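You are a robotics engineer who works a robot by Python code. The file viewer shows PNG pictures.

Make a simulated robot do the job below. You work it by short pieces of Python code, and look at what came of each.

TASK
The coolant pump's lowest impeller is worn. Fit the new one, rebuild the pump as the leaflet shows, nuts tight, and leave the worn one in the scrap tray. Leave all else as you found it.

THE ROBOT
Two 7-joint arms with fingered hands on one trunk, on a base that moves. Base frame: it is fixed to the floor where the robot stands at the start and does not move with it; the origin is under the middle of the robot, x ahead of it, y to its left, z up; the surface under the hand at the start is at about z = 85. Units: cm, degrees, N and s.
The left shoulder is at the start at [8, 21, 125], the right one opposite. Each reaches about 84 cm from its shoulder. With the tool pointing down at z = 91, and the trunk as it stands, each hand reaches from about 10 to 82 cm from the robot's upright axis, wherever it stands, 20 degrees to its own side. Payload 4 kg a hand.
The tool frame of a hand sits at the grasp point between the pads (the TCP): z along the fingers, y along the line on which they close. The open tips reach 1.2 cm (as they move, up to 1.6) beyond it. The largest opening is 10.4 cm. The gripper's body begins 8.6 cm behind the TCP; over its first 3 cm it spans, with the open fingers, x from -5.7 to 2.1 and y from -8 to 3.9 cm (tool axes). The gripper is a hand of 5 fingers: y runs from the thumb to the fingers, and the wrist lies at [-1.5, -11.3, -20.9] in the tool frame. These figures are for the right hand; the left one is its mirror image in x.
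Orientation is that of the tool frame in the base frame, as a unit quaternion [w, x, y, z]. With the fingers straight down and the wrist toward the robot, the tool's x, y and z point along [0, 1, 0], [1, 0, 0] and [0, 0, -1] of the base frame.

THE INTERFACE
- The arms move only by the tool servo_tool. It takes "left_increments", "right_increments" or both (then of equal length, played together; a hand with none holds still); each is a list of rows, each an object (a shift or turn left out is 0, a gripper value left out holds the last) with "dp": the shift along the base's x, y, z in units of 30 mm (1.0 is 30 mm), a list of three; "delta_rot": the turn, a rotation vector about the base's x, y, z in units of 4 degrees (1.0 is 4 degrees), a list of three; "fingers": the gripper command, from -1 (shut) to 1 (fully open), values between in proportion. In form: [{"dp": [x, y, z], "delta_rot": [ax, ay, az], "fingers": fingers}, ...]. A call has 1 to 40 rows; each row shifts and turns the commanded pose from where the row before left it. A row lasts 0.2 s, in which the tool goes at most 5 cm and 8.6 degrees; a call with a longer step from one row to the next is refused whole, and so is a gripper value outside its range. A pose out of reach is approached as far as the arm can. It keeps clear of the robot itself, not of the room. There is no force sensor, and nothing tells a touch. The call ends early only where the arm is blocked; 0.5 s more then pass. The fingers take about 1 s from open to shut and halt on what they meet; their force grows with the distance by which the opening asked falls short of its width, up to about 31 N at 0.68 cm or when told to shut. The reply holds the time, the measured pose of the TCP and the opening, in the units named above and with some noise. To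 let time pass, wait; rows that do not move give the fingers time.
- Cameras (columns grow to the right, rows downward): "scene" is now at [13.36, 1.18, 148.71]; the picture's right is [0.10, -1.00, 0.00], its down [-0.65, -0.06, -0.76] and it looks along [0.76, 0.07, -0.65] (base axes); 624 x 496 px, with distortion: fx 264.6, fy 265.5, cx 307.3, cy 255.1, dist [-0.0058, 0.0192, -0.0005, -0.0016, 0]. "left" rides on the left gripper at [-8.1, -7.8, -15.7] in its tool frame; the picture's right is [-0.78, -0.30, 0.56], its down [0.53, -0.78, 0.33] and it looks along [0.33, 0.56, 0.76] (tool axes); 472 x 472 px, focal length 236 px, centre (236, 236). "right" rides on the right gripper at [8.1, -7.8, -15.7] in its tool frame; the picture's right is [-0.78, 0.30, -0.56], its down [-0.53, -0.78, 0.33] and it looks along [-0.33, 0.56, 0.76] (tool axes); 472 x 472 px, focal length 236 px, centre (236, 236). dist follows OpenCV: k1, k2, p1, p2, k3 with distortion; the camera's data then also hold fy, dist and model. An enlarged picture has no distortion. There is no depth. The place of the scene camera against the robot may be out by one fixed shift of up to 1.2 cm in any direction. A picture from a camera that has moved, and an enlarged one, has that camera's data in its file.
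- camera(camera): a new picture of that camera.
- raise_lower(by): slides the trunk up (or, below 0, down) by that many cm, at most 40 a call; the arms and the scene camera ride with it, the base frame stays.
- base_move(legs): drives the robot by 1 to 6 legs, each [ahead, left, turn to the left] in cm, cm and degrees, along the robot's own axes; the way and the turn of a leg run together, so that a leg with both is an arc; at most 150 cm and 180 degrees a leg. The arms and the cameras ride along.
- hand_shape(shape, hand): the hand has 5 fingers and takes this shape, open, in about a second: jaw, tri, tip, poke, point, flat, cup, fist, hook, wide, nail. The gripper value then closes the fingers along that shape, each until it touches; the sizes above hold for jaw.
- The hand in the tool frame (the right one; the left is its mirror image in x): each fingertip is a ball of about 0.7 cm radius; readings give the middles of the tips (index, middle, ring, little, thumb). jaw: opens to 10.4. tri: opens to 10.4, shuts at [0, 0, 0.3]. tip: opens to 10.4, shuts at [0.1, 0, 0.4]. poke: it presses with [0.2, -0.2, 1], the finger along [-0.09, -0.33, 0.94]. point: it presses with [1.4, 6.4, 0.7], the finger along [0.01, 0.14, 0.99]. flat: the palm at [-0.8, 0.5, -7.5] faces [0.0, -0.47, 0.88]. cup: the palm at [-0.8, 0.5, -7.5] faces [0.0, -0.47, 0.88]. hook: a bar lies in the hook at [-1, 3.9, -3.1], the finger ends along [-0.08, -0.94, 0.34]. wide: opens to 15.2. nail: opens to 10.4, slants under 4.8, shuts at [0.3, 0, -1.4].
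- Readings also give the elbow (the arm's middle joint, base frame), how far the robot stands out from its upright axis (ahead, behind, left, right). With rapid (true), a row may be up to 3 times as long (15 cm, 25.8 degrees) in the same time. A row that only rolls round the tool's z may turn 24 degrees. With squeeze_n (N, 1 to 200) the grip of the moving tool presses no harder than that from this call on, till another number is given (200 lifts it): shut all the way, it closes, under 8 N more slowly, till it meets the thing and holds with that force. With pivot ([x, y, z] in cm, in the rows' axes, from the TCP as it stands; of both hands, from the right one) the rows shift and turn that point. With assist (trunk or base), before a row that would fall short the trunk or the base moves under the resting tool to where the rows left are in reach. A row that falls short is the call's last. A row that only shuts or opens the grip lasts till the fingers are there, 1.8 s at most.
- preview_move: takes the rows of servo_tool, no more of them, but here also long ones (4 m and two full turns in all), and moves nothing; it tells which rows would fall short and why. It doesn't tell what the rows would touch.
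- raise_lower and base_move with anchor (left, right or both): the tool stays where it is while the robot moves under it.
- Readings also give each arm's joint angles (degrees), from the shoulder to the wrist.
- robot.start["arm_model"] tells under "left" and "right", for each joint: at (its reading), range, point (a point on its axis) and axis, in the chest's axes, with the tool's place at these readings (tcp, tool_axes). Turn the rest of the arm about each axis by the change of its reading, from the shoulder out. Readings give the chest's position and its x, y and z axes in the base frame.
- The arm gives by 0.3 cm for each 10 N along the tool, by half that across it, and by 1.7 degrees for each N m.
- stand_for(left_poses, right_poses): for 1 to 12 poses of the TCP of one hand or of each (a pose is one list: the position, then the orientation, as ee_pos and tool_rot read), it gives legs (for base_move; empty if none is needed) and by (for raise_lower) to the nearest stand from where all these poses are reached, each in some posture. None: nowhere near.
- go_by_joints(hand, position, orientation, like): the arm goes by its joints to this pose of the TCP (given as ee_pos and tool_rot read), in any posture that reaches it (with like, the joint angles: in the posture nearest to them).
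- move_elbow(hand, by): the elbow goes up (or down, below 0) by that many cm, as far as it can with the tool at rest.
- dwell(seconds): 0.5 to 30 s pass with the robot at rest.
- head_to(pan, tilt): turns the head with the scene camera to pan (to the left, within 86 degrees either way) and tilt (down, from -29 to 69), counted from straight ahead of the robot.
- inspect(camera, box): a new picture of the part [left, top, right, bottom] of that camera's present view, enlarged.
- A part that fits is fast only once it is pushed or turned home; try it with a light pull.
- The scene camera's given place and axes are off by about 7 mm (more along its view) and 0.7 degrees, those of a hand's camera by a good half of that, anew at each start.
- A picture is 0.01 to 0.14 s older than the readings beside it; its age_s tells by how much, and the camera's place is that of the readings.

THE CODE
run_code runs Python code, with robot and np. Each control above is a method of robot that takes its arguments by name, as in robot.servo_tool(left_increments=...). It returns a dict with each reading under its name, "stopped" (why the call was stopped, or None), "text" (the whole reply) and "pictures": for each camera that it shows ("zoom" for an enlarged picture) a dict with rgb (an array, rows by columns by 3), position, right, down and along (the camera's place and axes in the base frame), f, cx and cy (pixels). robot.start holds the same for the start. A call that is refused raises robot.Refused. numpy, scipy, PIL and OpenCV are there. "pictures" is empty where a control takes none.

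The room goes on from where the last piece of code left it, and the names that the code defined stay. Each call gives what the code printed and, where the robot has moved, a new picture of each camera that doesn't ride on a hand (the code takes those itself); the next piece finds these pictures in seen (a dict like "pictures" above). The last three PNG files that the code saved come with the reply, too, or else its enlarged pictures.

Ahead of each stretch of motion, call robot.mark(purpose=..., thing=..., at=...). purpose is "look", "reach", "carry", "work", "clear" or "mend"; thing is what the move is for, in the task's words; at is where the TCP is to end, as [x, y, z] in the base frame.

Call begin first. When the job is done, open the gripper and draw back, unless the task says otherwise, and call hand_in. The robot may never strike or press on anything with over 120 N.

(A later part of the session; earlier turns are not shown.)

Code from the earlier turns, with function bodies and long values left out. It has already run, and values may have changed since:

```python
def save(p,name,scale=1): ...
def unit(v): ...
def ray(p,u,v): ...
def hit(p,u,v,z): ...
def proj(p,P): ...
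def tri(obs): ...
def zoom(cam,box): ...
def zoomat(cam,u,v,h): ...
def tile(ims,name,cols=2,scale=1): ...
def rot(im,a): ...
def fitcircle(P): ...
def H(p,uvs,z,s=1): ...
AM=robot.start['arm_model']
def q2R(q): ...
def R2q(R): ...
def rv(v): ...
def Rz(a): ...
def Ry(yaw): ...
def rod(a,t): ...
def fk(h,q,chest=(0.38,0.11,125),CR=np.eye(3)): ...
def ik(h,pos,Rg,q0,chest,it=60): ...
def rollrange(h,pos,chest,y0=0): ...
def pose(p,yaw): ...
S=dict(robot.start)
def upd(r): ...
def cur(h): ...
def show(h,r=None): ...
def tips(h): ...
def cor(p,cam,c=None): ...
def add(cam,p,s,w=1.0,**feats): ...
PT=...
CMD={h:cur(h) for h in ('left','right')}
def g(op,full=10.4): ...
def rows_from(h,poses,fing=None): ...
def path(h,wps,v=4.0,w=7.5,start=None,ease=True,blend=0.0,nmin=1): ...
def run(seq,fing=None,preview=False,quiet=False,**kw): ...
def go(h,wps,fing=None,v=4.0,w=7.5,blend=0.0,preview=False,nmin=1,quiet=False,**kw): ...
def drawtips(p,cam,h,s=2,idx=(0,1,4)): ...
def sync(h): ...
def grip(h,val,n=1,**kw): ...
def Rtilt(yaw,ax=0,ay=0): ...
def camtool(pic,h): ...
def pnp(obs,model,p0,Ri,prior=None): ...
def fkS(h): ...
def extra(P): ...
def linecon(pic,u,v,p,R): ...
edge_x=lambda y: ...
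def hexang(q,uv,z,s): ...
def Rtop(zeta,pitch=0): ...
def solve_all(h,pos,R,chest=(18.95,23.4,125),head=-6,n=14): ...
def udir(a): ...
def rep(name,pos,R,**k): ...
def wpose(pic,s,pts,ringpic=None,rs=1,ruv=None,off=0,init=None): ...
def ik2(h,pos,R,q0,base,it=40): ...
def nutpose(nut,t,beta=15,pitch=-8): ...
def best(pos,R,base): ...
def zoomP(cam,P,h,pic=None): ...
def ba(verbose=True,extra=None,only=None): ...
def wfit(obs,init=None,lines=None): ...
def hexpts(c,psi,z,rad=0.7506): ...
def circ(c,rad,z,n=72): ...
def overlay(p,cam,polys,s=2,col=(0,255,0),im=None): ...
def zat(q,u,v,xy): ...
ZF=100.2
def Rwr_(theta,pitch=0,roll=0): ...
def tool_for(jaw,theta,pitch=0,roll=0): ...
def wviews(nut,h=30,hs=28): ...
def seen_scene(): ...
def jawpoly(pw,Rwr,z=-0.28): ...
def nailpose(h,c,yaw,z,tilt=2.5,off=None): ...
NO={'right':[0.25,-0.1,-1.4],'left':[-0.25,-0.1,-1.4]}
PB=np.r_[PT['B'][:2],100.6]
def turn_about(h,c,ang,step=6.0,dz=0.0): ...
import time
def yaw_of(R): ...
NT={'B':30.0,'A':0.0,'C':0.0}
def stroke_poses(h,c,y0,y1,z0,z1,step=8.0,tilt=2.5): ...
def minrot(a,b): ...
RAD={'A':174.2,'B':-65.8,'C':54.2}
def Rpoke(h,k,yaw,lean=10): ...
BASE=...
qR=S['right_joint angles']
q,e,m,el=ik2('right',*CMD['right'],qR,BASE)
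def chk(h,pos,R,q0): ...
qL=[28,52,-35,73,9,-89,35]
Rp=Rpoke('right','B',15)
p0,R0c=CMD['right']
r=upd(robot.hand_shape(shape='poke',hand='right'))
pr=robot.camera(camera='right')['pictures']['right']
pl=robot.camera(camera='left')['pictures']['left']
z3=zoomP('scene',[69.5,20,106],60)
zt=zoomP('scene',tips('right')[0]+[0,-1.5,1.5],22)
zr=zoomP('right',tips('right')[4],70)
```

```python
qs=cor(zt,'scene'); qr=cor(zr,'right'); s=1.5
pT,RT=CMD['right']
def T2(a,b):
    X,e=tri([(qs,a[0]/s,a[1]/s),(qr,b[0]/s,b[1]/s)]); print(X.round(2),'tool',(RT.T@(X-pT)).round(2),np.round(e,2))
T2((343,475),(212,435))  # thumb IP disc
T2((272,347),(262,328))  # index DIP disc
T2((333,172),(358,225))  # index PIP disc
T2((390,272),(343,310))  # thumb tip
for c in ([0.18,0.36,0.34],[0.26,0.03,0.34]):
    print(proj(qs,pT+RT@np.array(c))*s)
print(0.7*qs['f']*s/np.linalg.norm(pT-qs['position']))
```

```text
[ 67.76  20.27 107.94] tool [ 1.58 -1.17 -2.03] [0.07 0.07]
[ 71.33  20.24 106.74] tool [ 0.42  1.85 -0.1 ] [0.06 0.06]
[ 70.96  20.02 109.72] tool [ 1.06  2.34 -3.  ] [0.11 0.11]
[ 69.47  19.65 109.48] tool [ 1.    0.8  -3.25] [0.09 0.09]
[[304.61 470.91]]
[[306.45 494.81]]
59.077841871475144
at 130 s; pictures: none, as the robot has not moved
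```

```python
PO={'right':np.array([0.3,0.3,0.34]),'left':np.array([-0.3,0.3,0.34])}
def ballpose(h,k,R,phi,r,z):
    a=np.radians(RAD[k]+phi); return np.r_[PT[k][:2]+r*np.array([np.cos(a),np.sin(a)]),z]-R@PO[h],R
go('right',[ballpose('right','B',Rp,0,1.7,101.25)],v=2.0)
print(tips('right')[0], S['right_fingertips'][0])
zt=zoomP('scene',PB+[0,0,1],22); zr=zoomP('right',PB,45)
tile([zt,zr],'a.png',2,1.4)
qs=cor(zt,'scene'); pT,RT=CMD['right']
print(proj(qs,[pT+RT@PO['right'],np.r_[PT['B'][:2],101.07]])*1.4)
```

```text
right t 131.3 pos [ 69.68  18.86 101.33] yaw 9.3 tilt 22.7 open 0.0 q [-33.6, 44.4, 52.0, 87.6, 7.2, -78.3, -32.5] elbow [31.96, 24.26, 103.48] 
   meas-cmd [ 0.12  0.02 -0.07] [-0.11  0.17  0.12]
[ 69.7   19.12 101.12] [0.18, 0.0, 0.28]
[[540.76 319.66]
 [428.03 367.59]]
at 131 s; pictures: scene, a.png
```

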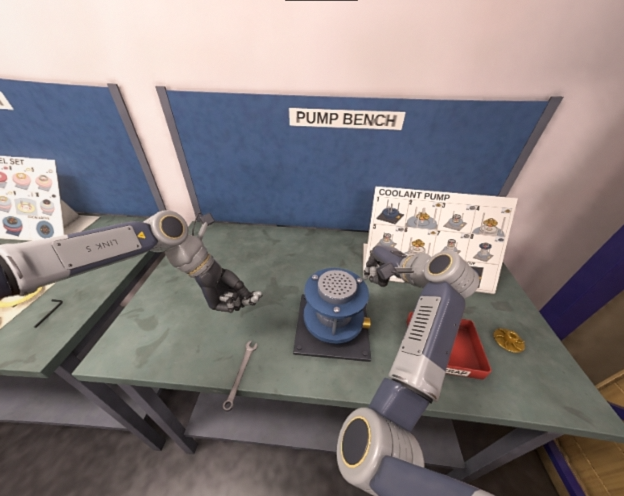

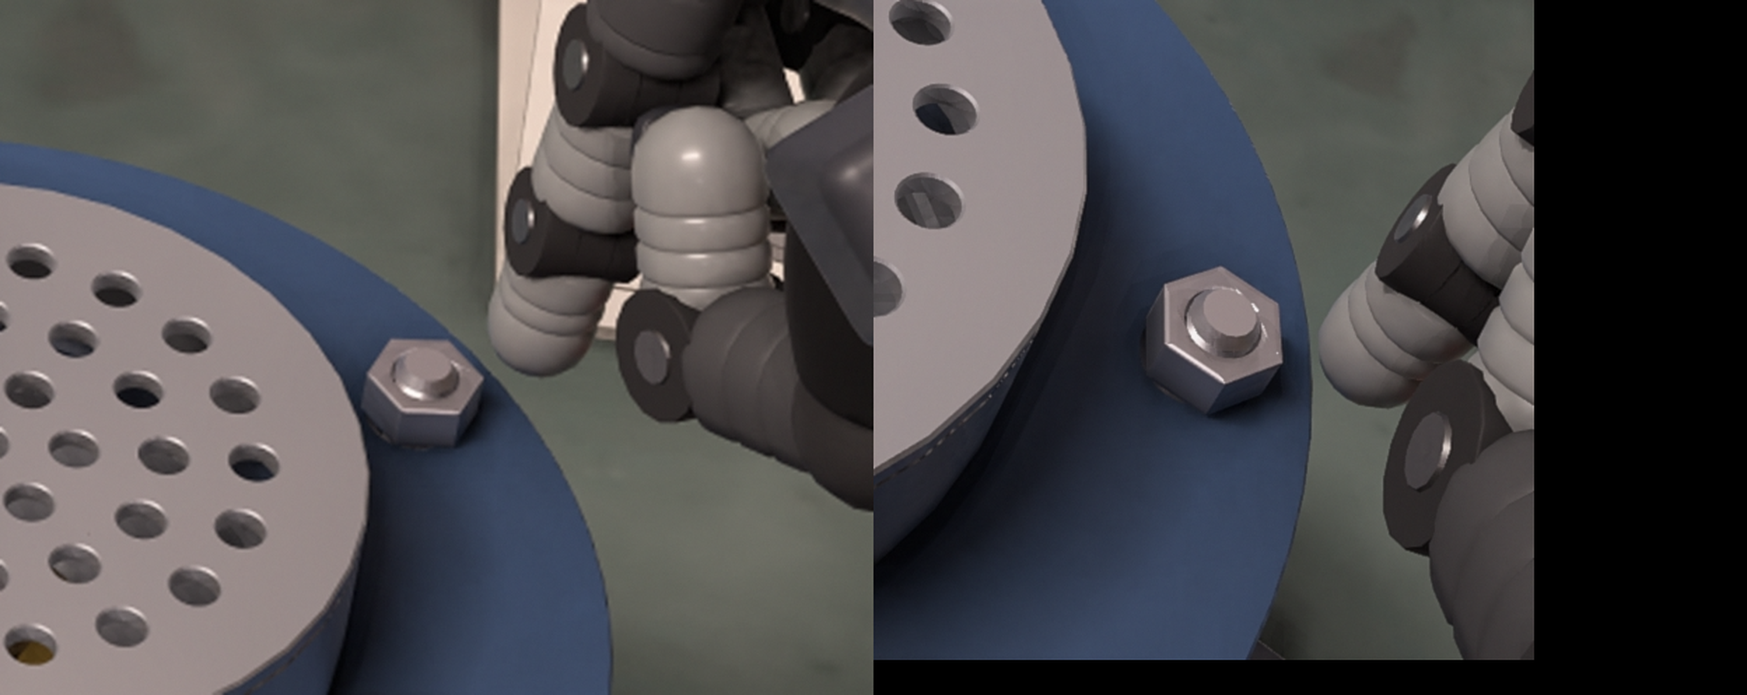

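```python
qr=cor(zr,'right'); s=1.4
X0=np.r_[PT['B'][:2],101.07]
print('stud in right',proj(qr,X0)*s+[873.6,0],'seen (1229,313)')
for c in ([0.3,0.3,0.34],[0.26,0.03,0.34],[0.18,0,0.28],[0.3,0.15,0.2]):
    X=pT+RT@np.array(c); print(c,proj(qs,X)*s-proj(qs,X0)*s+[429,370], proj(qr,X)*s-proj(qr,X0)*s+[1229,313], proj(qr,X)*s+[873.6,0])
print('seen (540,324) (1371,355)')
print(S['right_fingertips'])
```

```text
stud in right [[1217.87  308.97]] seen (1229,313)
[0.3, 0.3, 0.34] [[541.73 322.06]] [[1383.13  335.68]] [[1372.    331.65]]
[0.26, 0.03, 0.34] [[550.05 340.44]] [[1378.44  359.4 ]] [[1367.31  355.37]]
[0.18, 0, 0.28] [[558.26 340.37]] [[1386.48  364.36]] [[1375.35  360.33]]
[0.3, 0.15, 0.2] [[550.22 326.97]] [[1386.15  345.33]] [[1375.02  341.31]]
seen (540,324) (1371,355)
[[0.18, 0.0, 0.28], [-0.91, -0.36, -4.78], [-2.46, -0.7, -5.45], [-3.78, -0.93, -6.2], [0.57, -0.32, -4.1]]
at 131 s; pictures: none, as the robot has not moved
```

```python
PO={'right':np.array([0.35,0.15,0.3]),'left':np.array([-0.35,0.15,0.3])}
def orbit(h,k,R,ph0,ph1,z0,z1,r=0.97,step=30,rin=None,rout=None):
    n=int(np.ceil(abs(ph1-ph0)/step)); out=[]
    for i in range(1,n+1):
        f=i/n; rr=r
        if rin is not None and i==1: rr=(rin+2*r)/3
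        out.append(ballpose(h,k,R,ph0+(ph1-ph0)*f,rr,z0+(z1-z0)*f))
    if rout is not None: out.append(ballpose(h,k,R,ph1+np.sign(ph1-ph0)*15,rout,z1))
    return out
robot.mark(purpose='work',thing='nut',at=ballpose('right','B',Rp,0,1.0,101.4)[0].round(1).tolist())
run({'right':orbit('right','B',Rp,0,360,101.2,101.38,rin=1.7)})
print(tips('right')[0], S['right_fingertips'][0])
zt=zoomP('scene',PB+[0,0,1],22); zr=zoomP('right',PB,35)
tile([zt,zr],'a.png',2,1.4)
```

```text
right t 134.2 pos [ 69.47  19.38 101.58] yaw 9.2 tilt 22.5 open 0.0 q [-34.9, 44.3, 52.3, 88.5, 6.6, -78.4, -31.8] elbow [31.6, 24.38, 103.81] 
   meas-cmd [ 0.05 -0.11  0.06] [-0.26  0.34 -0.03]
[ 69.12  19.67 101.47] [0.32, -0.32, 0.11]
at 134 s; pictures: scene, a.png
```

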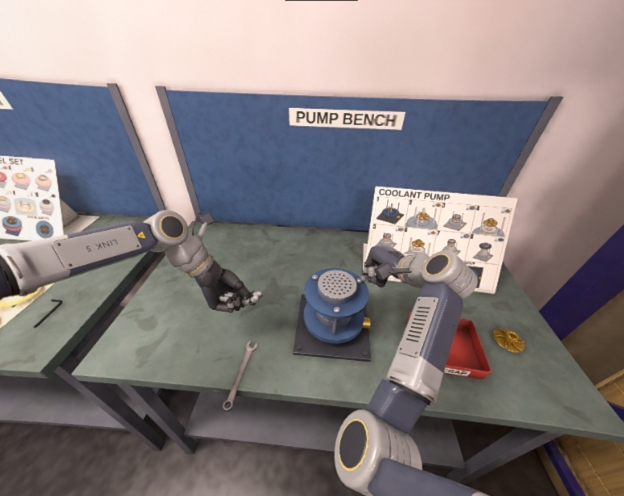

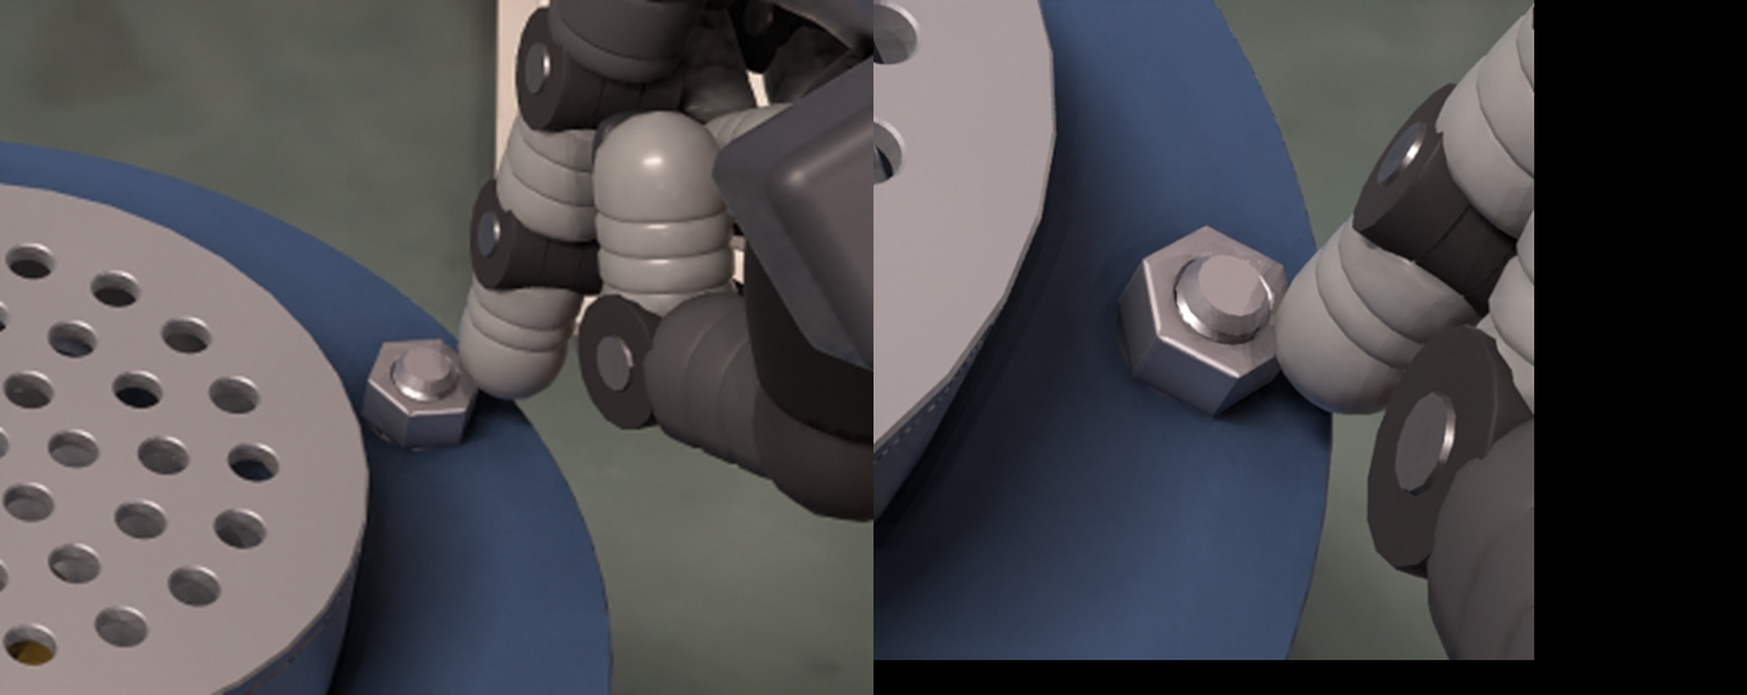

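```python
zs=[zoomP('scene',PB+[0,0,0.3],9)]
for ph in (15,30,45):
    run({'right':[ballpose('right','B',Rp,ph,0.9,101.25)]},quiet=True)
    print(ph,S['right_fingertips'][0],(cur('right')[0]-CMD['right'][0]).round(2))
    zs.append(zoomP('scene',PB+[0,0,0.3],9))
tile(zs,'a.png',2,1.2)
```

```text
15 [0.22, 0.08, 0.33] [ 0.02 -0.02  0.06]
30 [0.22, 0.08, 0.33] [-0.09 -0.09  0.17]
45 [0.17, -0.01, 0.3] [-0.01 -0.19  0.31]
at 136 s; pictures: scene, a.png
```

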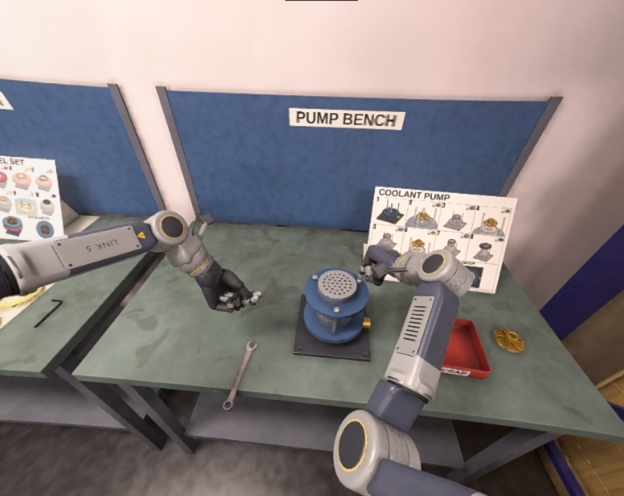

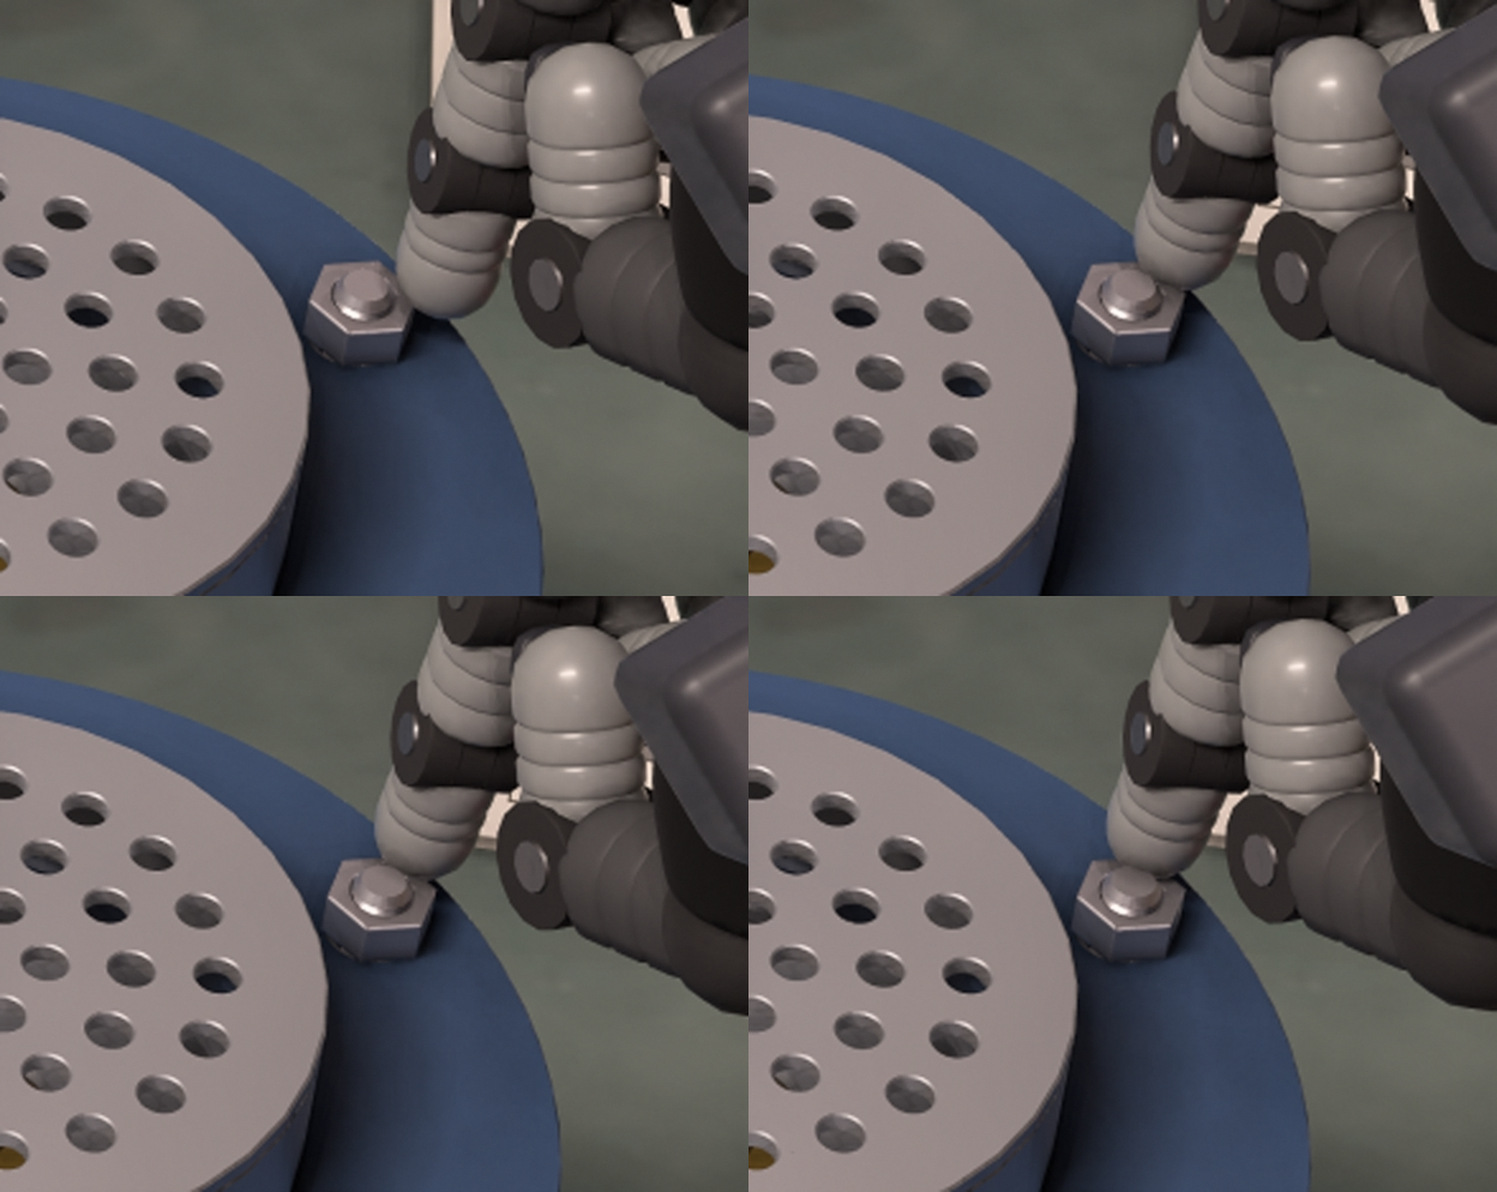

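```python
zz=zs[-1]
robot.mark(purpose='mend',thing='nut',at=[69.3,20.6,99.8])
p0,R0c=CMD['right']
pn,Rn=nailpose('right',PT['B'],0,ZF+0.87)
go('right',[(p0+[0.2,-0.4,1.5],R0c),(pn+[0,0,5.0],Rn)],v=2.5,blend=0.4)
r=upd(robot.hand_shape(shape='nail',hand='right'))
zt=zoomP('scene',PB+[0,0,0.3],20); zr=zoomP('right',PB,24)
tile([zt,zr],'a.png',2,1.5)
print(S['right_fingertips'])
```

```text
right t 137.7 pos [ 69.33  20.47 104.67] yaw -0.3 tilt 2.5 open 0.0 q [-36.1, 57.8, 38.3, 78.5, -29.6, -89.5, -13.1] elbow [35.46, 26.72, 108.43] 
   meas-cmd [ 0.14 -0.1   0.  ] [ 0.07  0.01 -0.33]
[[-0.05, 5.41, 0.39], [-0.91, -0.36, -4.78], [-2.46, -0.7, -5.45], [-3.72, -0.91, -6.21], [-0.02, -5.58, 0.27]]
at 139 s; pictures: scene, a.png
```

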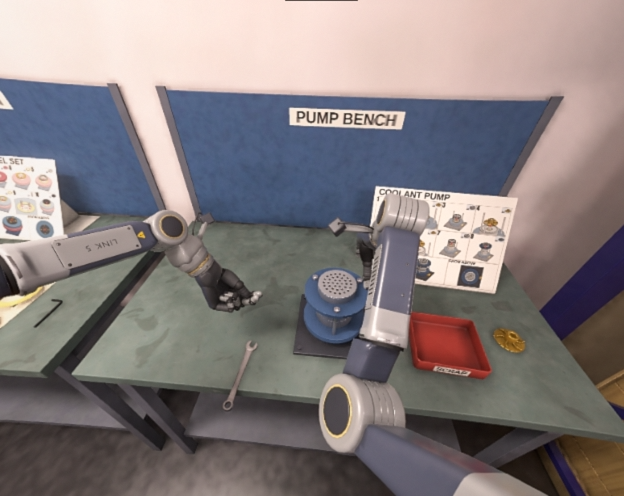

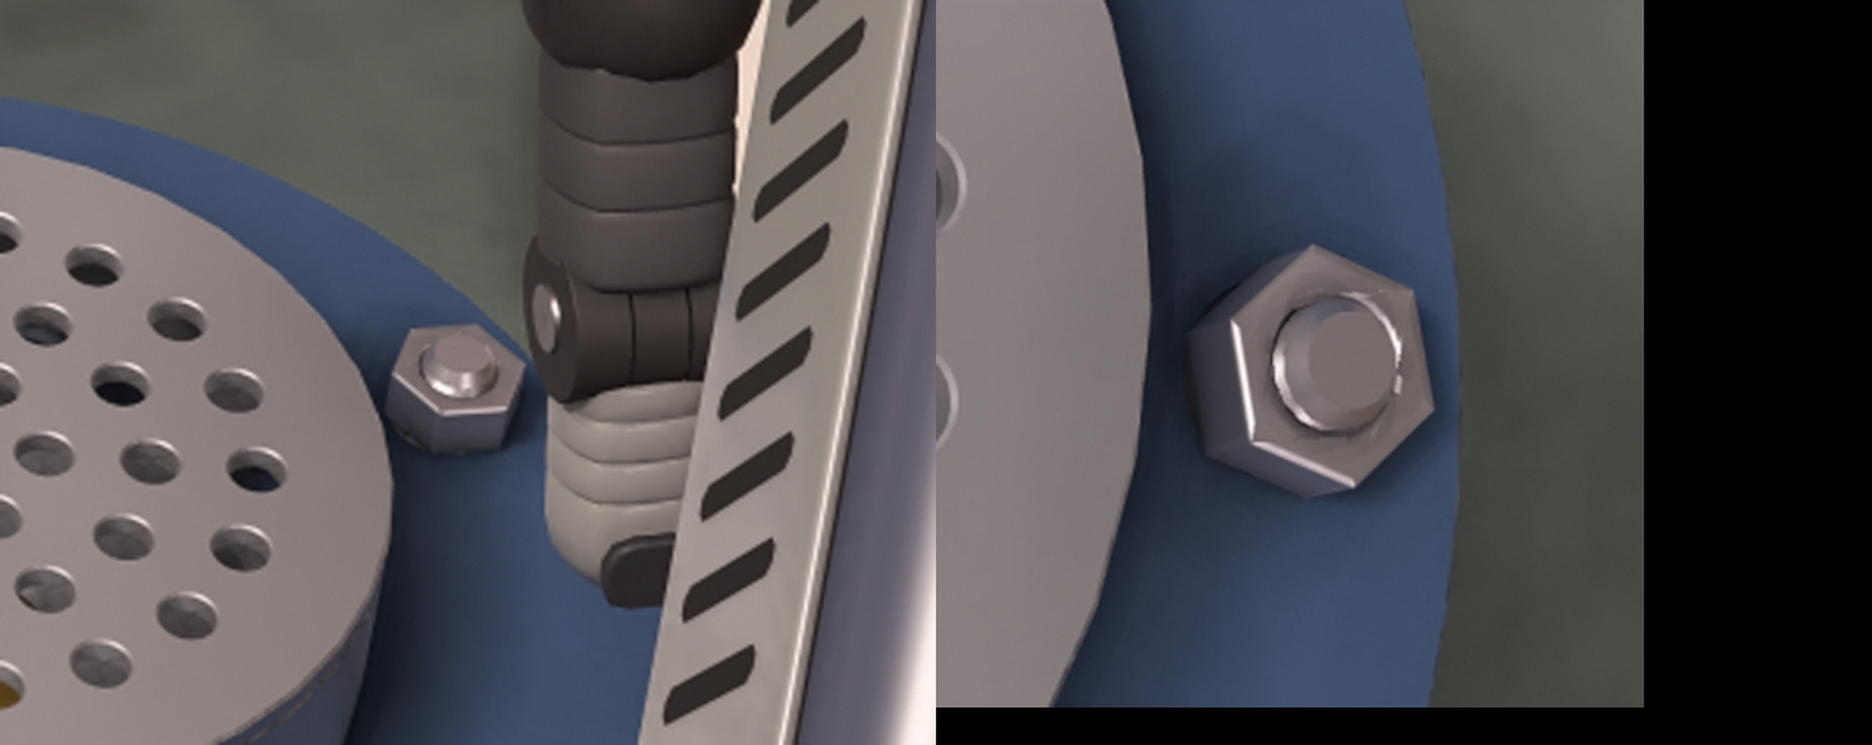

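```python
qr=cor(zr,'right')
uv=np.array([(1313,244),(1413,291),(1434,409),(1354,486),(1253,441),(1232,321)],float)-[936,0]
print(hexang(qr,uv,100.9,1.5))
psi=hexang(qr,uv,100.9,1.5)[1]; y0=(psi+30+30)%60-30; print('flat normal',y0)
def cyc_poses(h,c,ya,yb,z0,z1,prof,tilt=2.5,lean=0,k=None):
    return [npose(h,c,ya+(yb-ya)*f,z0+(z1-z0)*f,tilt,lean) for f in np.cumsum(prof)/np.sum(prof)]
def npose(h,c,yaw,z,tilt=2.5,lean=0):
    R=Rtilt(yaw,tilt,0)@rv(np.radians([0,lean,0])); return np.r_[c[:2],z]-R@np.array(NO[h]),R
def jig(P,n): return [(P[0]+[0,0,0.004*((i+1)%2)],P[1]) for i in range(n)]
OPEN=2.2
def cycle(h,c,ycur,ya,yb,z0,z1,first=False,sq=15,tilt=2.5,lean=0,zback=None,op=None):
    """(open, swing back to ya,) close, turn to yb"""
    op=OPEN if op is None else op
    ps=[];f=[]
    if not first:
        ps+=jig(CMD[h],2); f+=[g(op),None]
        b=cyc_poses(h,c,ycur,ya,z0,z0,[1,1.7,1.7,1],tilt,lean); ps+=b; f+=[None]*len(b)
    ps+=jig(ps[-1] if ps else CMD[h],3); f+=[-1,None,None]
    b=cyc_poses(h,c,ya,yb,z0,z1,[0.7,1.3,1.5,1.3,0.7],tilt,lean); ps+=b; f+=[None]*len(b)
    r=run({h:ps},{h:f},quiet=True,rapid=True,squeeze_n=sq)
    t=tips(h); e=cur(h)[0]-CMD[h][0]
    print(f"t {S['time_s']} open {S[h+'_opening']} tipz {t[0][2]:.2f} {t[4][2]:.2f} mid {((t[0]+t[4])/2)[:2].round(2)-np.round(c[:2],2)} err {e.round(2)} stop {r['stopped']}")
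    return r
robot.mark(purpose='reach',thing='nut',at=[69.3,20.6,99.7])
zc=ZF+0.87
P1=npose('right',PT['B'],y0,zc)
ps=path('right',[(P1[0]+[0,0,3.5],P1[1])],v=0.5)+[(P1[0]+[0,0,d],P1[1]) for d in (2.6,1.6,0.8,0.25,0)]
run({'right':ps},{'right':g(OPEN)},squeeze_n=15)
print(tips('right')[[0,4]])
zr=zoomP('right',PB,35); save(zr,'a.png',1.3)
```

```text
(array([69.15, 20.68]), np.float64(35.4543492300847), np.float64(0.74051320869499))
flat normal 5.454349230084702
right t 141.0 pos [69.13 20.56 99.7 ] yaw 5.2 tilt 2.8 open 2.24 q [-35.6, 52.0, 39.9, 77.3, -23.5, -84.4, -17.9] elbow [33.78, 26.01, 106.41] 
   meas-cmd [-0.08 -0.01  0.03] [-0.15  0.33 -0.26]
[[ 70.97  21.06 101.11]
 [ 67.32  20.78 101.23]]
at 141 s; pictures: scene, a.png
```

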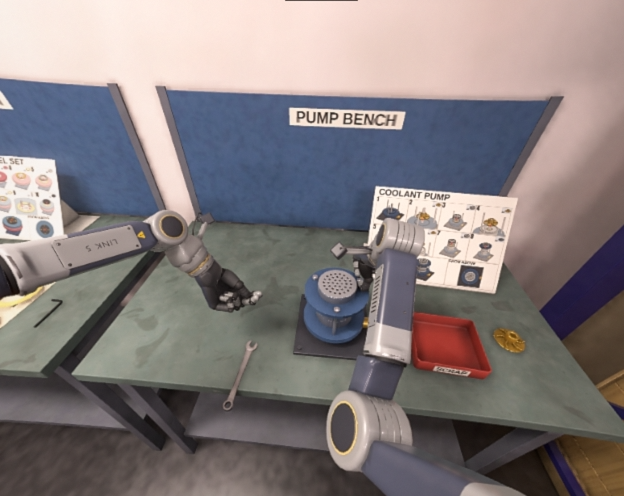

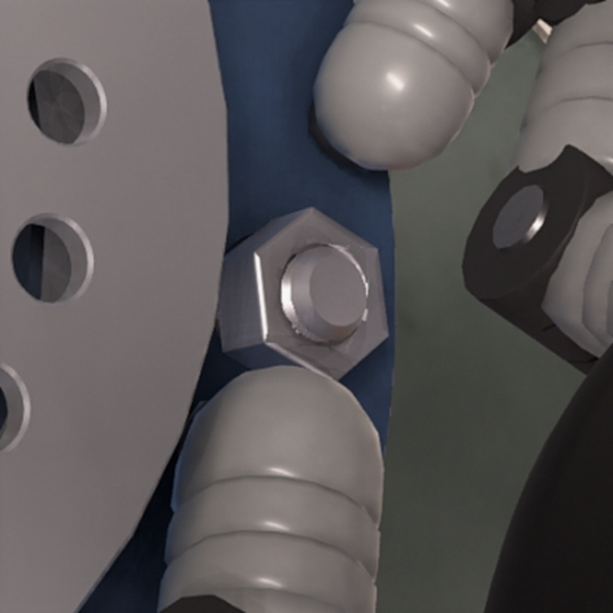

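```python
robot.mark(purpose='work',thing='nut',at=[69.3,20.6,99.7])
w0=time.time(); NT['B']=161
cycle('right',PT['B'],5.5,5.5,55.5,zc,zc,first=True); NT['B']+=50
zs=[zoomP('scene',PB+[0,0,0.3],20)]
for k in range(5):
    cycle('right',PT['B'],55.5,-4.5,55.5,zc,zc+0.02); zc+=0.02; NT['B']+=60
    if k in (0,2,4): zs.append(zoomP('scene',PB+[0,0,0.3],20))
print(NT,time.time()-w0)
tile([z['rgb'][130:370,180:460] for z in zs],'a.png',2,2.6)
zr=zoomP('right',PB,24); save(zr,'b.png',1.3)
```

```text
t 144.1 open 0.68 tipz 100.94 101.27 mid [-0.2  -0.03] err [-0.1  -0.    0.05] stop None
t 149.1 open 0.76 tipz 100.97 101.27 mid [-0.26 -0.01] err [-0.08  0.03  0.03] stop None
t 154.2 open 0.61 tipz 101.22 101.53 mid [-0.06 -0.06] err [ 0.13 -0.13  0.23] stop None
t 159.0 open 0.7 tipz 101.08 101.46 mid [-0.22  0.08] err [-0.01 -0.04  0.13] stop None
t 163.9 open 0.6 tipz 101.23 101.63 mid [-0.17  0.06] err [ 0.23 -0.09  0.28] stop None
t 168.7 open 0.75 tipz 101.02 101.31 mid [-0.22 -0.05] err [-0.08 -0.07  0.01] stop None
{'B': 511, 'A': 0.0, 'C': 0.0} 69.99550890922546
at 169 s; pictures: scene, a.png, b.png
```

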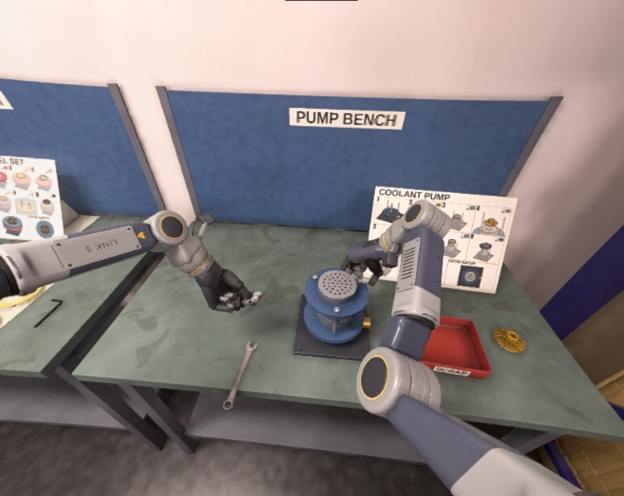

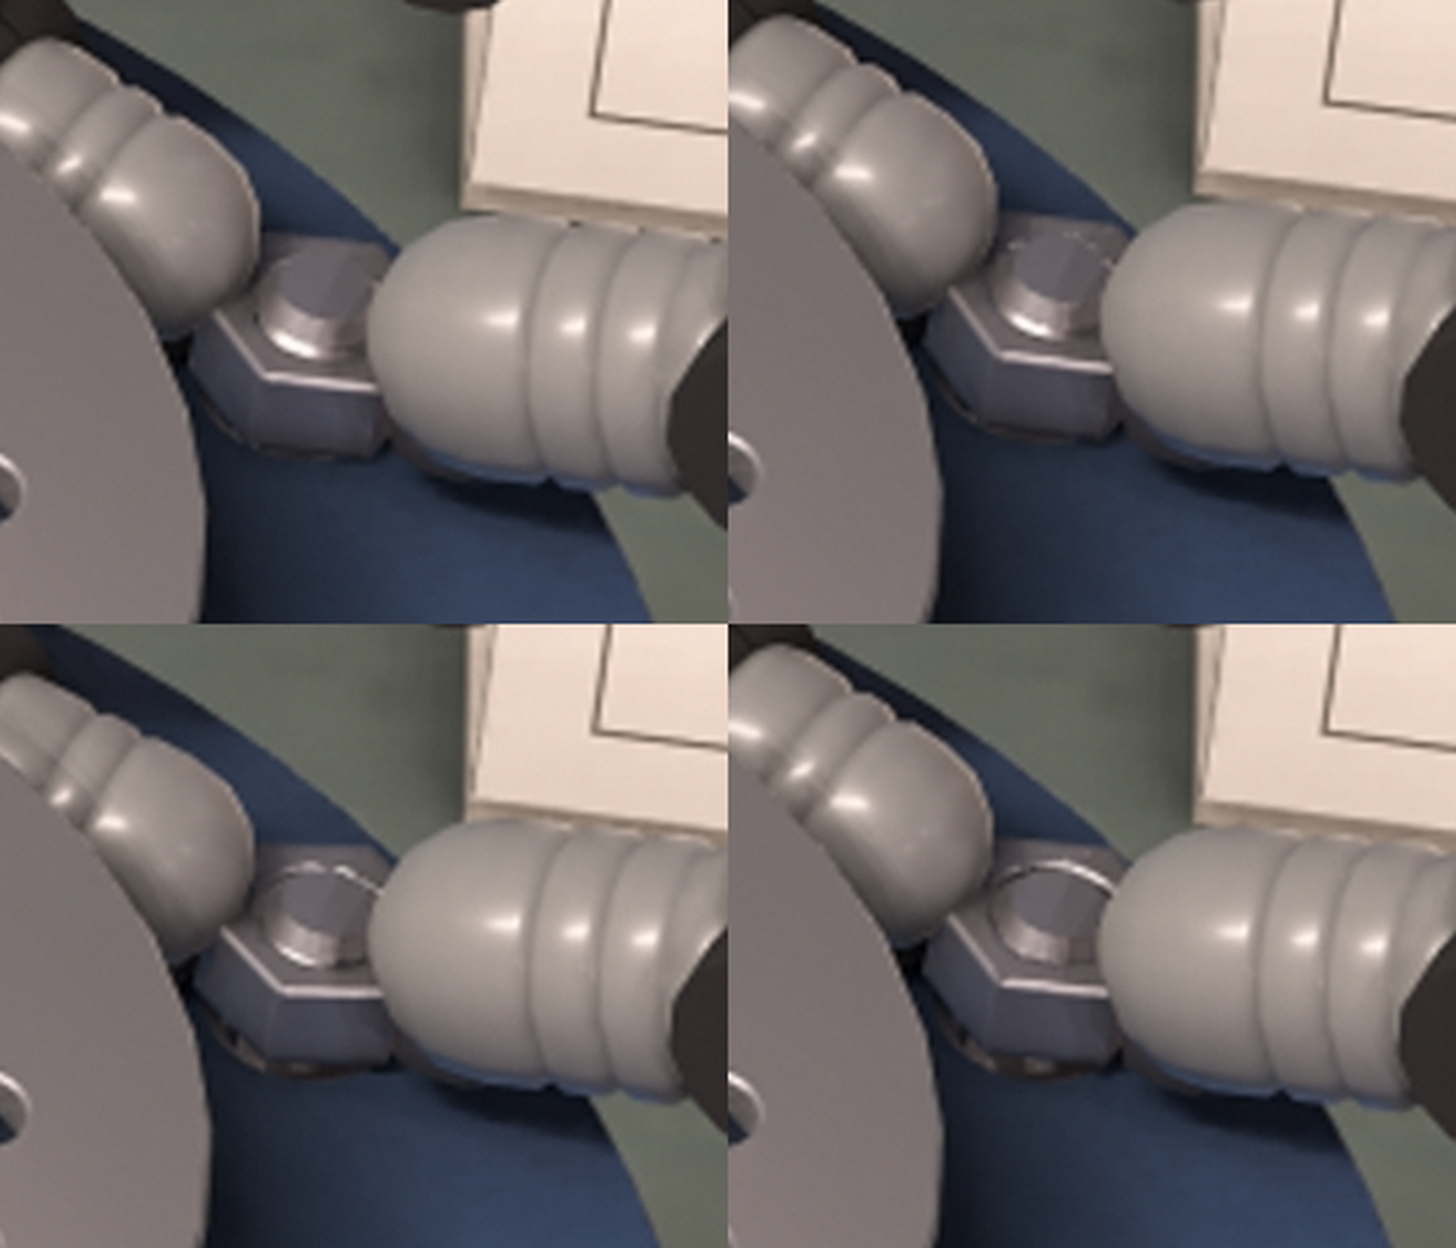

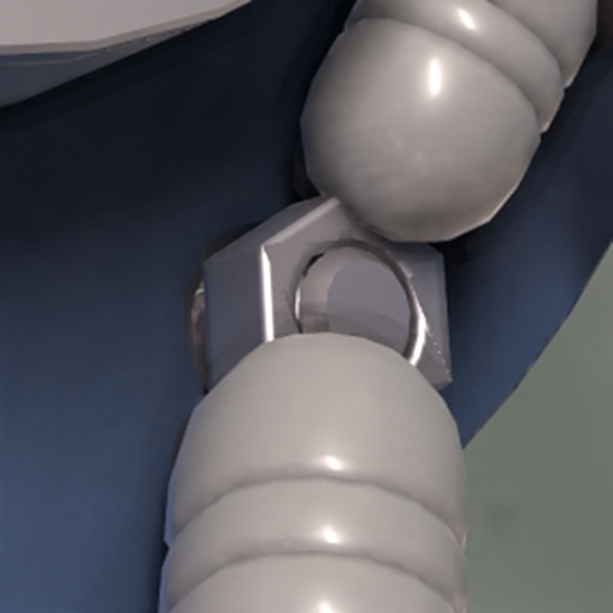

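```python
def cycle(h,c,ycur,ya,yb,z0,z1,first=False,sq=15,tilt=2.5,lean=0,op=None,pr=True):
    """(open and swing back to ya,) close, turn to yb"""
    op=OPEN if op is None else op
    if not first:
        ps=cyc_poses(h,c,ycur,ya,z0,z0,[1.5,4,15,19,15,4,1.5],tilt,lean); f=[g(op)]+[None]*5+[-1]
        ps+=[ps[-1]]*2; f+=[None]*2
    else:
        ps=[npose(h,c,ya+np.sign(yb-ya)*1.0,z0,tilt,lean)]*3; f=[-1,None,None]
    b=cyc_poses(h,c,ya,yb,z0,z1,[6,13,17,15,9],tilt,lean); ps+=b; f+=[None]*len(b)
    r=run({h:ps},{h:f},quiet=True,rapid=True,squeeze_n=sq)
    t=tips(h); e=cur(h)[0]-CMD[h][0]
    if pr: print(f"t {S['time_s']} open {S[h+'_opening']} tipz {t[0][2]:.2f} {t[4][2]:.2f} mid {(((t[0]+t[4])/2)[:2]-c[:2]).round(2)} err {e.round(2)} stop {r['stopped']}")
    return r
def nutshot(k,cam='scene',z=100.9):
    p=zoomP(cam,np.r_[PT[k][:2],z],20); return p['rgb'][150:360,190:440]
zc=ZF+0.92; zs=[]; w0=time.time()
for k in range(6):
    cycle('right',PT['B'],55.5,-4.5,55.5,zc,zc+0.03); NT['B']+=60
    zs.append(nutshot('B'))
print(NT,time.time()-w0)
tile(zs,'a.png',3,2.2)
```

```text
t 171.9 open 0.62 tipz 100.99 101.21 mid [-0.11 -0.13] err [-0.06 -0.08 -0.01] stop None
t 175.2 open 0.67 tipz 101.02 101.24 mid [-0.12 -0.12] err [-0.07 -0.07  0.02] stop None
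t 178.4 open 0.75 tipz 100.99 101.22 mid [-0.09 -0.15] err [-0.04 -0.1  -0.01] stop None
t 181.6 open 0.39 tipz 100.96 101.17 mid [-0.23 -0.15] err [-0.03 -0.11 -0.05] stop None
t 184.9 open 0.76 tipz 100.94 101.40 mid [ 0.3  -0.24] err [ 0.65 -0.45 -0.07] stop None
t 188.2 open 0.6 tipz 100.88 101.39 mid [-0.04 -0.08] err [-0.   -0.05 -0.08] stop None
{'B': 871, 'A': 0.0, 'C': 0.0} 53.57898259162903
at 188 s; pictures: scene, a.png
```

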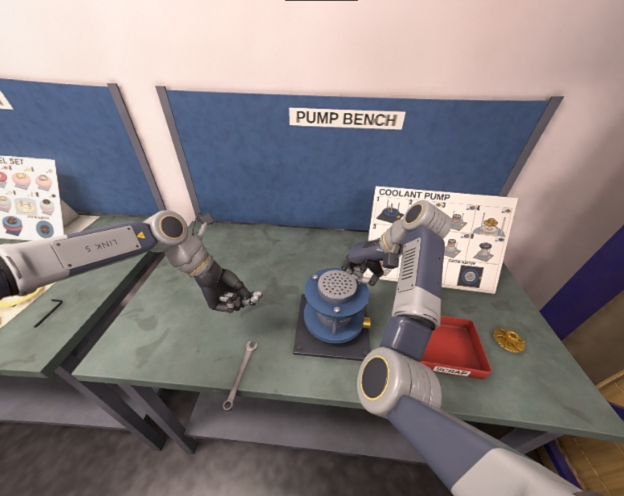

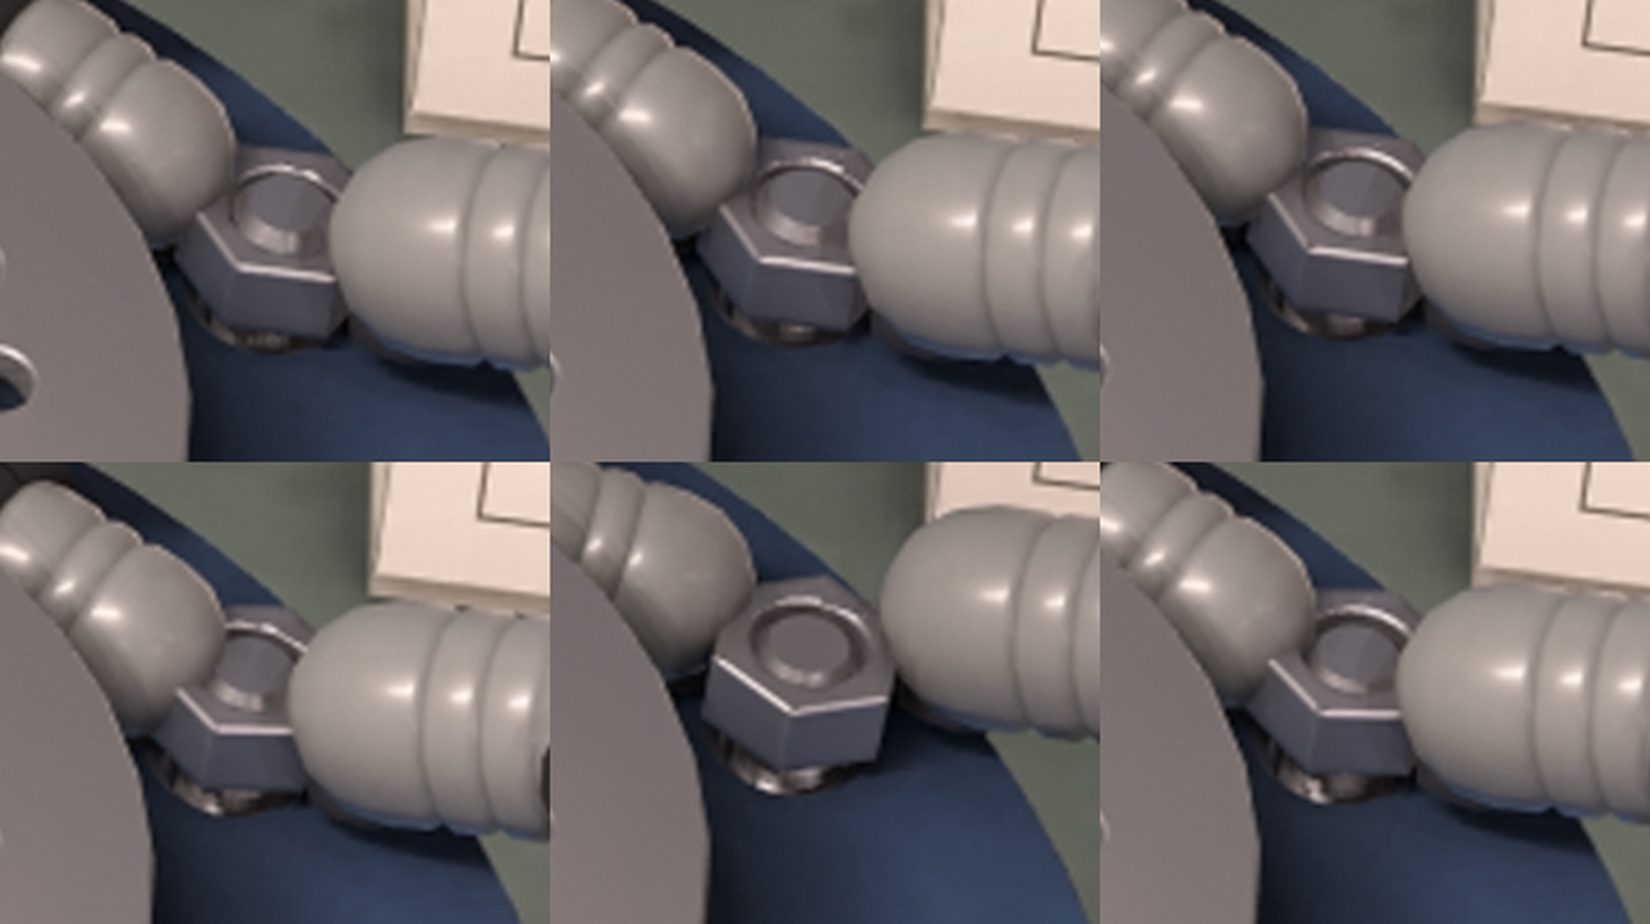

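```python
def cycle(h,c,ycur,ya,yb,z0,z1,first=False,sq=10,tilt=2.5,lean=0,op=None,pr=True,pull=0.0):
    """(open and swing back to ya,) close, turn to yb"""
    op=OPEN if op is None else op
    if not first:
        ps=cyc_poses(h,c,ycur,ya,z0,z0,[1.5,5,14,17,14,6,2.5],tilt,lean); f=[g(op)]+[None]*6
        ps+=[npose(h,c,ya+np.sign(yb-ya)*0.7,z0,tilt,lean)]*2; f+=[-1,None]
    else:
        ps=[npose(h,c,ya+np.sign(yb-ya)*0.7,z0,tilt,lean)]*3; f=[-1,None,None]
    b=cyc_poses(h,c,ya,yb,z0,z1,[4,9,11,11,11,9,5],tilt,lean); ps+=b; f+=[None]*len(b)
    if pull: ps+=[(ps[-1][0]+[0,0,pull],ps[-1][1])]; f+=[None]
    r=run({h:ps},{h:f},quiet=True,rapid=True,squeeze_n=sq)
    t=tips(h); e=cur(h)[0]-CMD[h][0]
    if pr: print(f"t {S['time_s']} open {S[h+'_opening']} tipz {t[0][2]:.2f} {t[4][2]:.2f} mid {(((t[0]+t[4])/2)[:2]-c[:2]).round(2)} err {e.round(2)} stop {r['stopped']}")
    return r
zc=ZF+0.95; zs=[]; w0=time.time()
for k in range(6):
    cycle('right',PT['B'],55.5,-4.5,55.5,zc,zc+0.04); NT['B']+=60
    zs.append(nutshot('B'))
print(NT,time.time()-w0)
tile(zs,'a.png',3,2.2)
zr=zoomP('right',PB+[0,0,0.4],24); save(zr,'b.png',1.3)
```

```text
t 191.7 open 0.7 tipz 101.04 101.35 mid [-0.1 -0.1] err [-0.01 -0.01  0.03] stop None
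t 195.3 open 0.85 tipz 101.13 101.49 mid [-0.15 -0.  ] err [-0.04 -0.06  0.05] stop None
t 199.0 open 0.85 tipz 101.14 101.37 mid [-0.08 -0.03] err [-0.1  -0.06  0.05] stop None
t 202.6 open 0.74 tipz 101.02 101.34 mid [-0.15 -0.1 ] err [-0.11 -0.08  0.02] stop None
t 206.0 open 0.73 tipz 101.13 101.43 mid [-0.1  -0.04] err [-0.06 -0.09  0.1 ] stop None
t 209.9 open 0.79 tipz 101.16 101.49 mid [-0.19 -0.08] err [-0.14 -0.08  0.02] stop None
{'B': 1231, 'A': 0.0, 'C': 0.0} 52.27977204322815
at 210 s; pictures: scene, a.png, b.png
```

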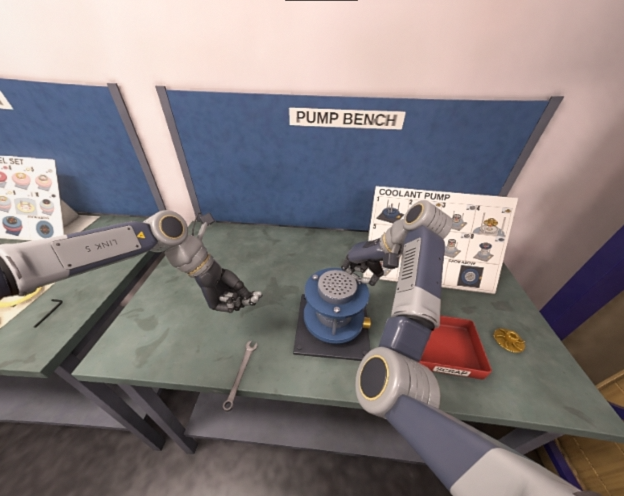

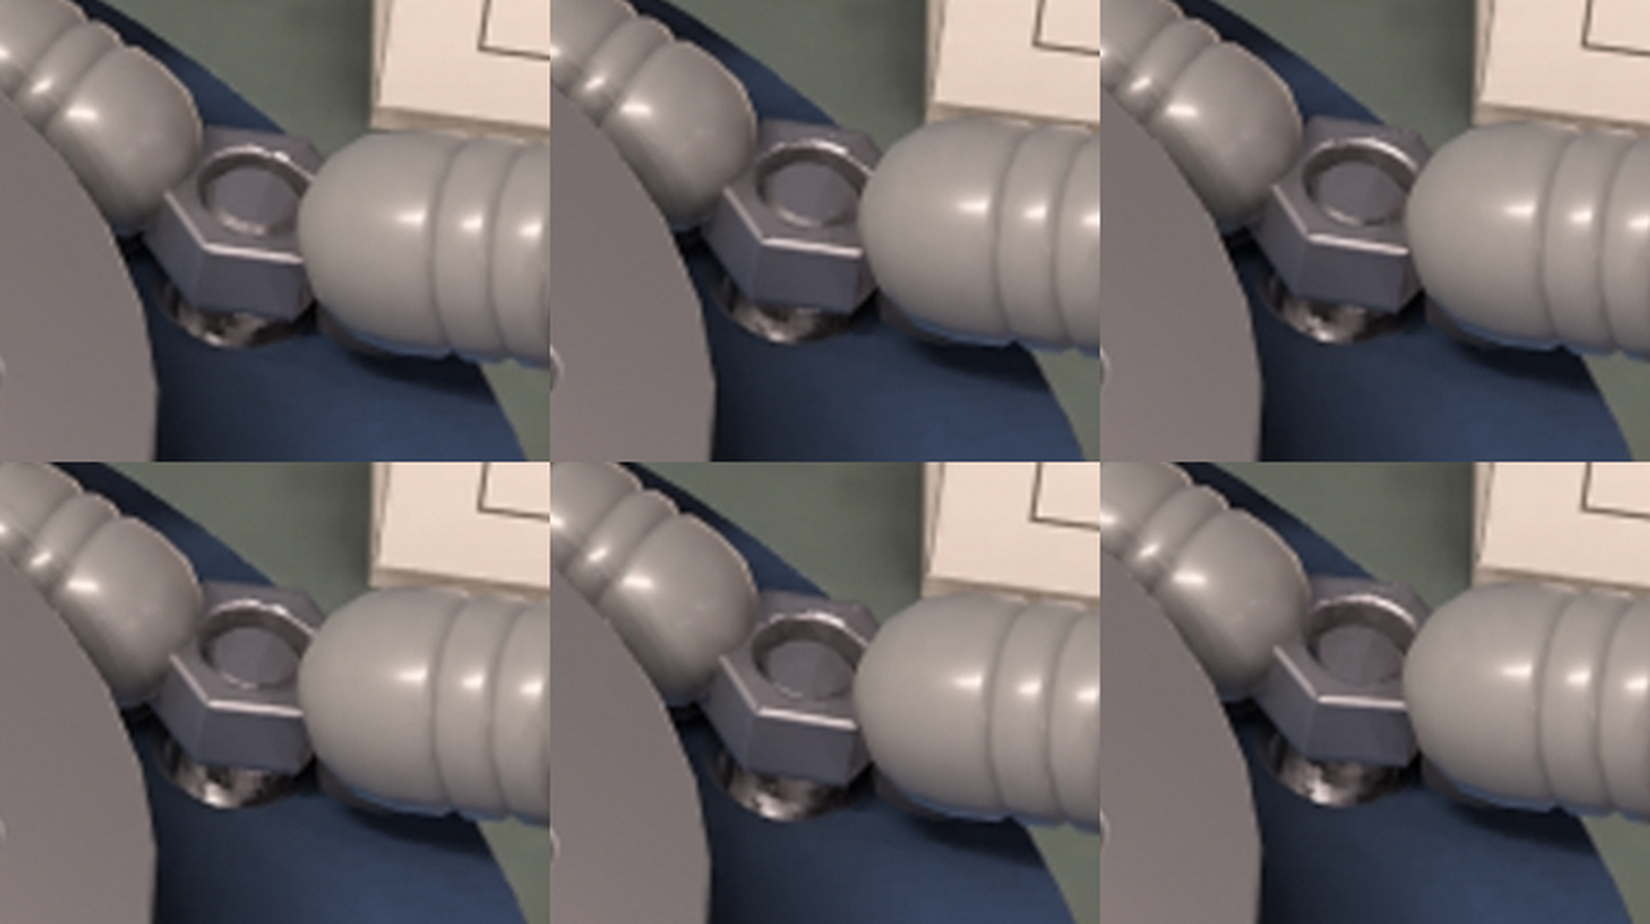

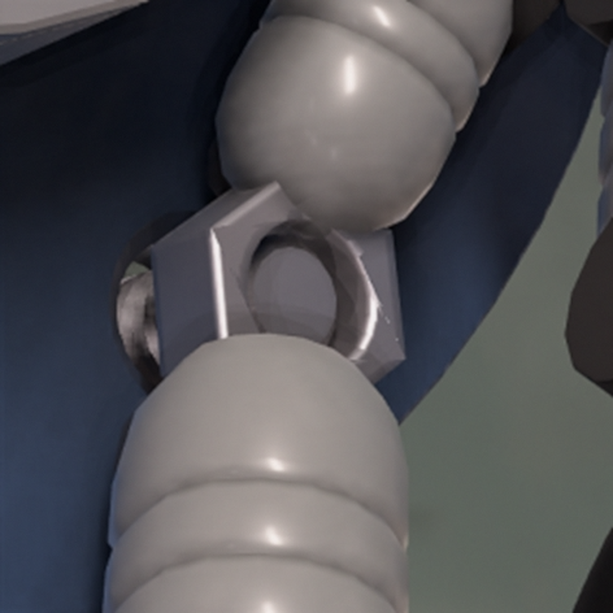

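```python
zc=ZF+1.0; zs=[]; w0=time.time()
for k in range(6):
    cycle('right',PT['B'],55.5,-4.5,55.5,zc,zc+0.05,pull=0.15 if k==5 else 0); NT['B']+=60; zc+=0.01
    zs.append(nutshot('B'))
print(NT,time.time()-w0)
tile(zs,'a.png',3,2.2)
zr=zoomP('right',PB+[0,0,0.4],24); save(zr,'b.png',1.3)
```

```text
t 213.5 open 0.76 tipz 101.15 101.56 mid [-0.18 -0.07] err [-0.1  -0.11  0.03] stop None
t 217.0 open 0.88 tipz 101.39 101.64 mid [-0.07 -0.12] err [ 0.03 -0.2   0.12] stop None
t 220.6 open 0.83 tipz 101.35 101.73 mid [-0.12 -0.09] err [-0.14 -0.13  0.18] stop None
t 224.2 open 0.85 tipz 101.13 101.53 mid [-0.18  0.01] err [-0.17 -0.08 -0.04] stop None
t 227.9 open 1.04 tipz 101.37 101.60 mid [-0.22 -0.11] err [-0.27 -0.23  0.02] stop None
t 231.7 open 0.77 tipz 101.50 101.84 mid [-0.25  0.1 ] err [-0.28  0.05  0.09] stop None
{'B': 1591, 'A': 0.0, 'C': 0.0} 50.40635871887207
at 232 s; pictures: scene, a.png, b.png
```

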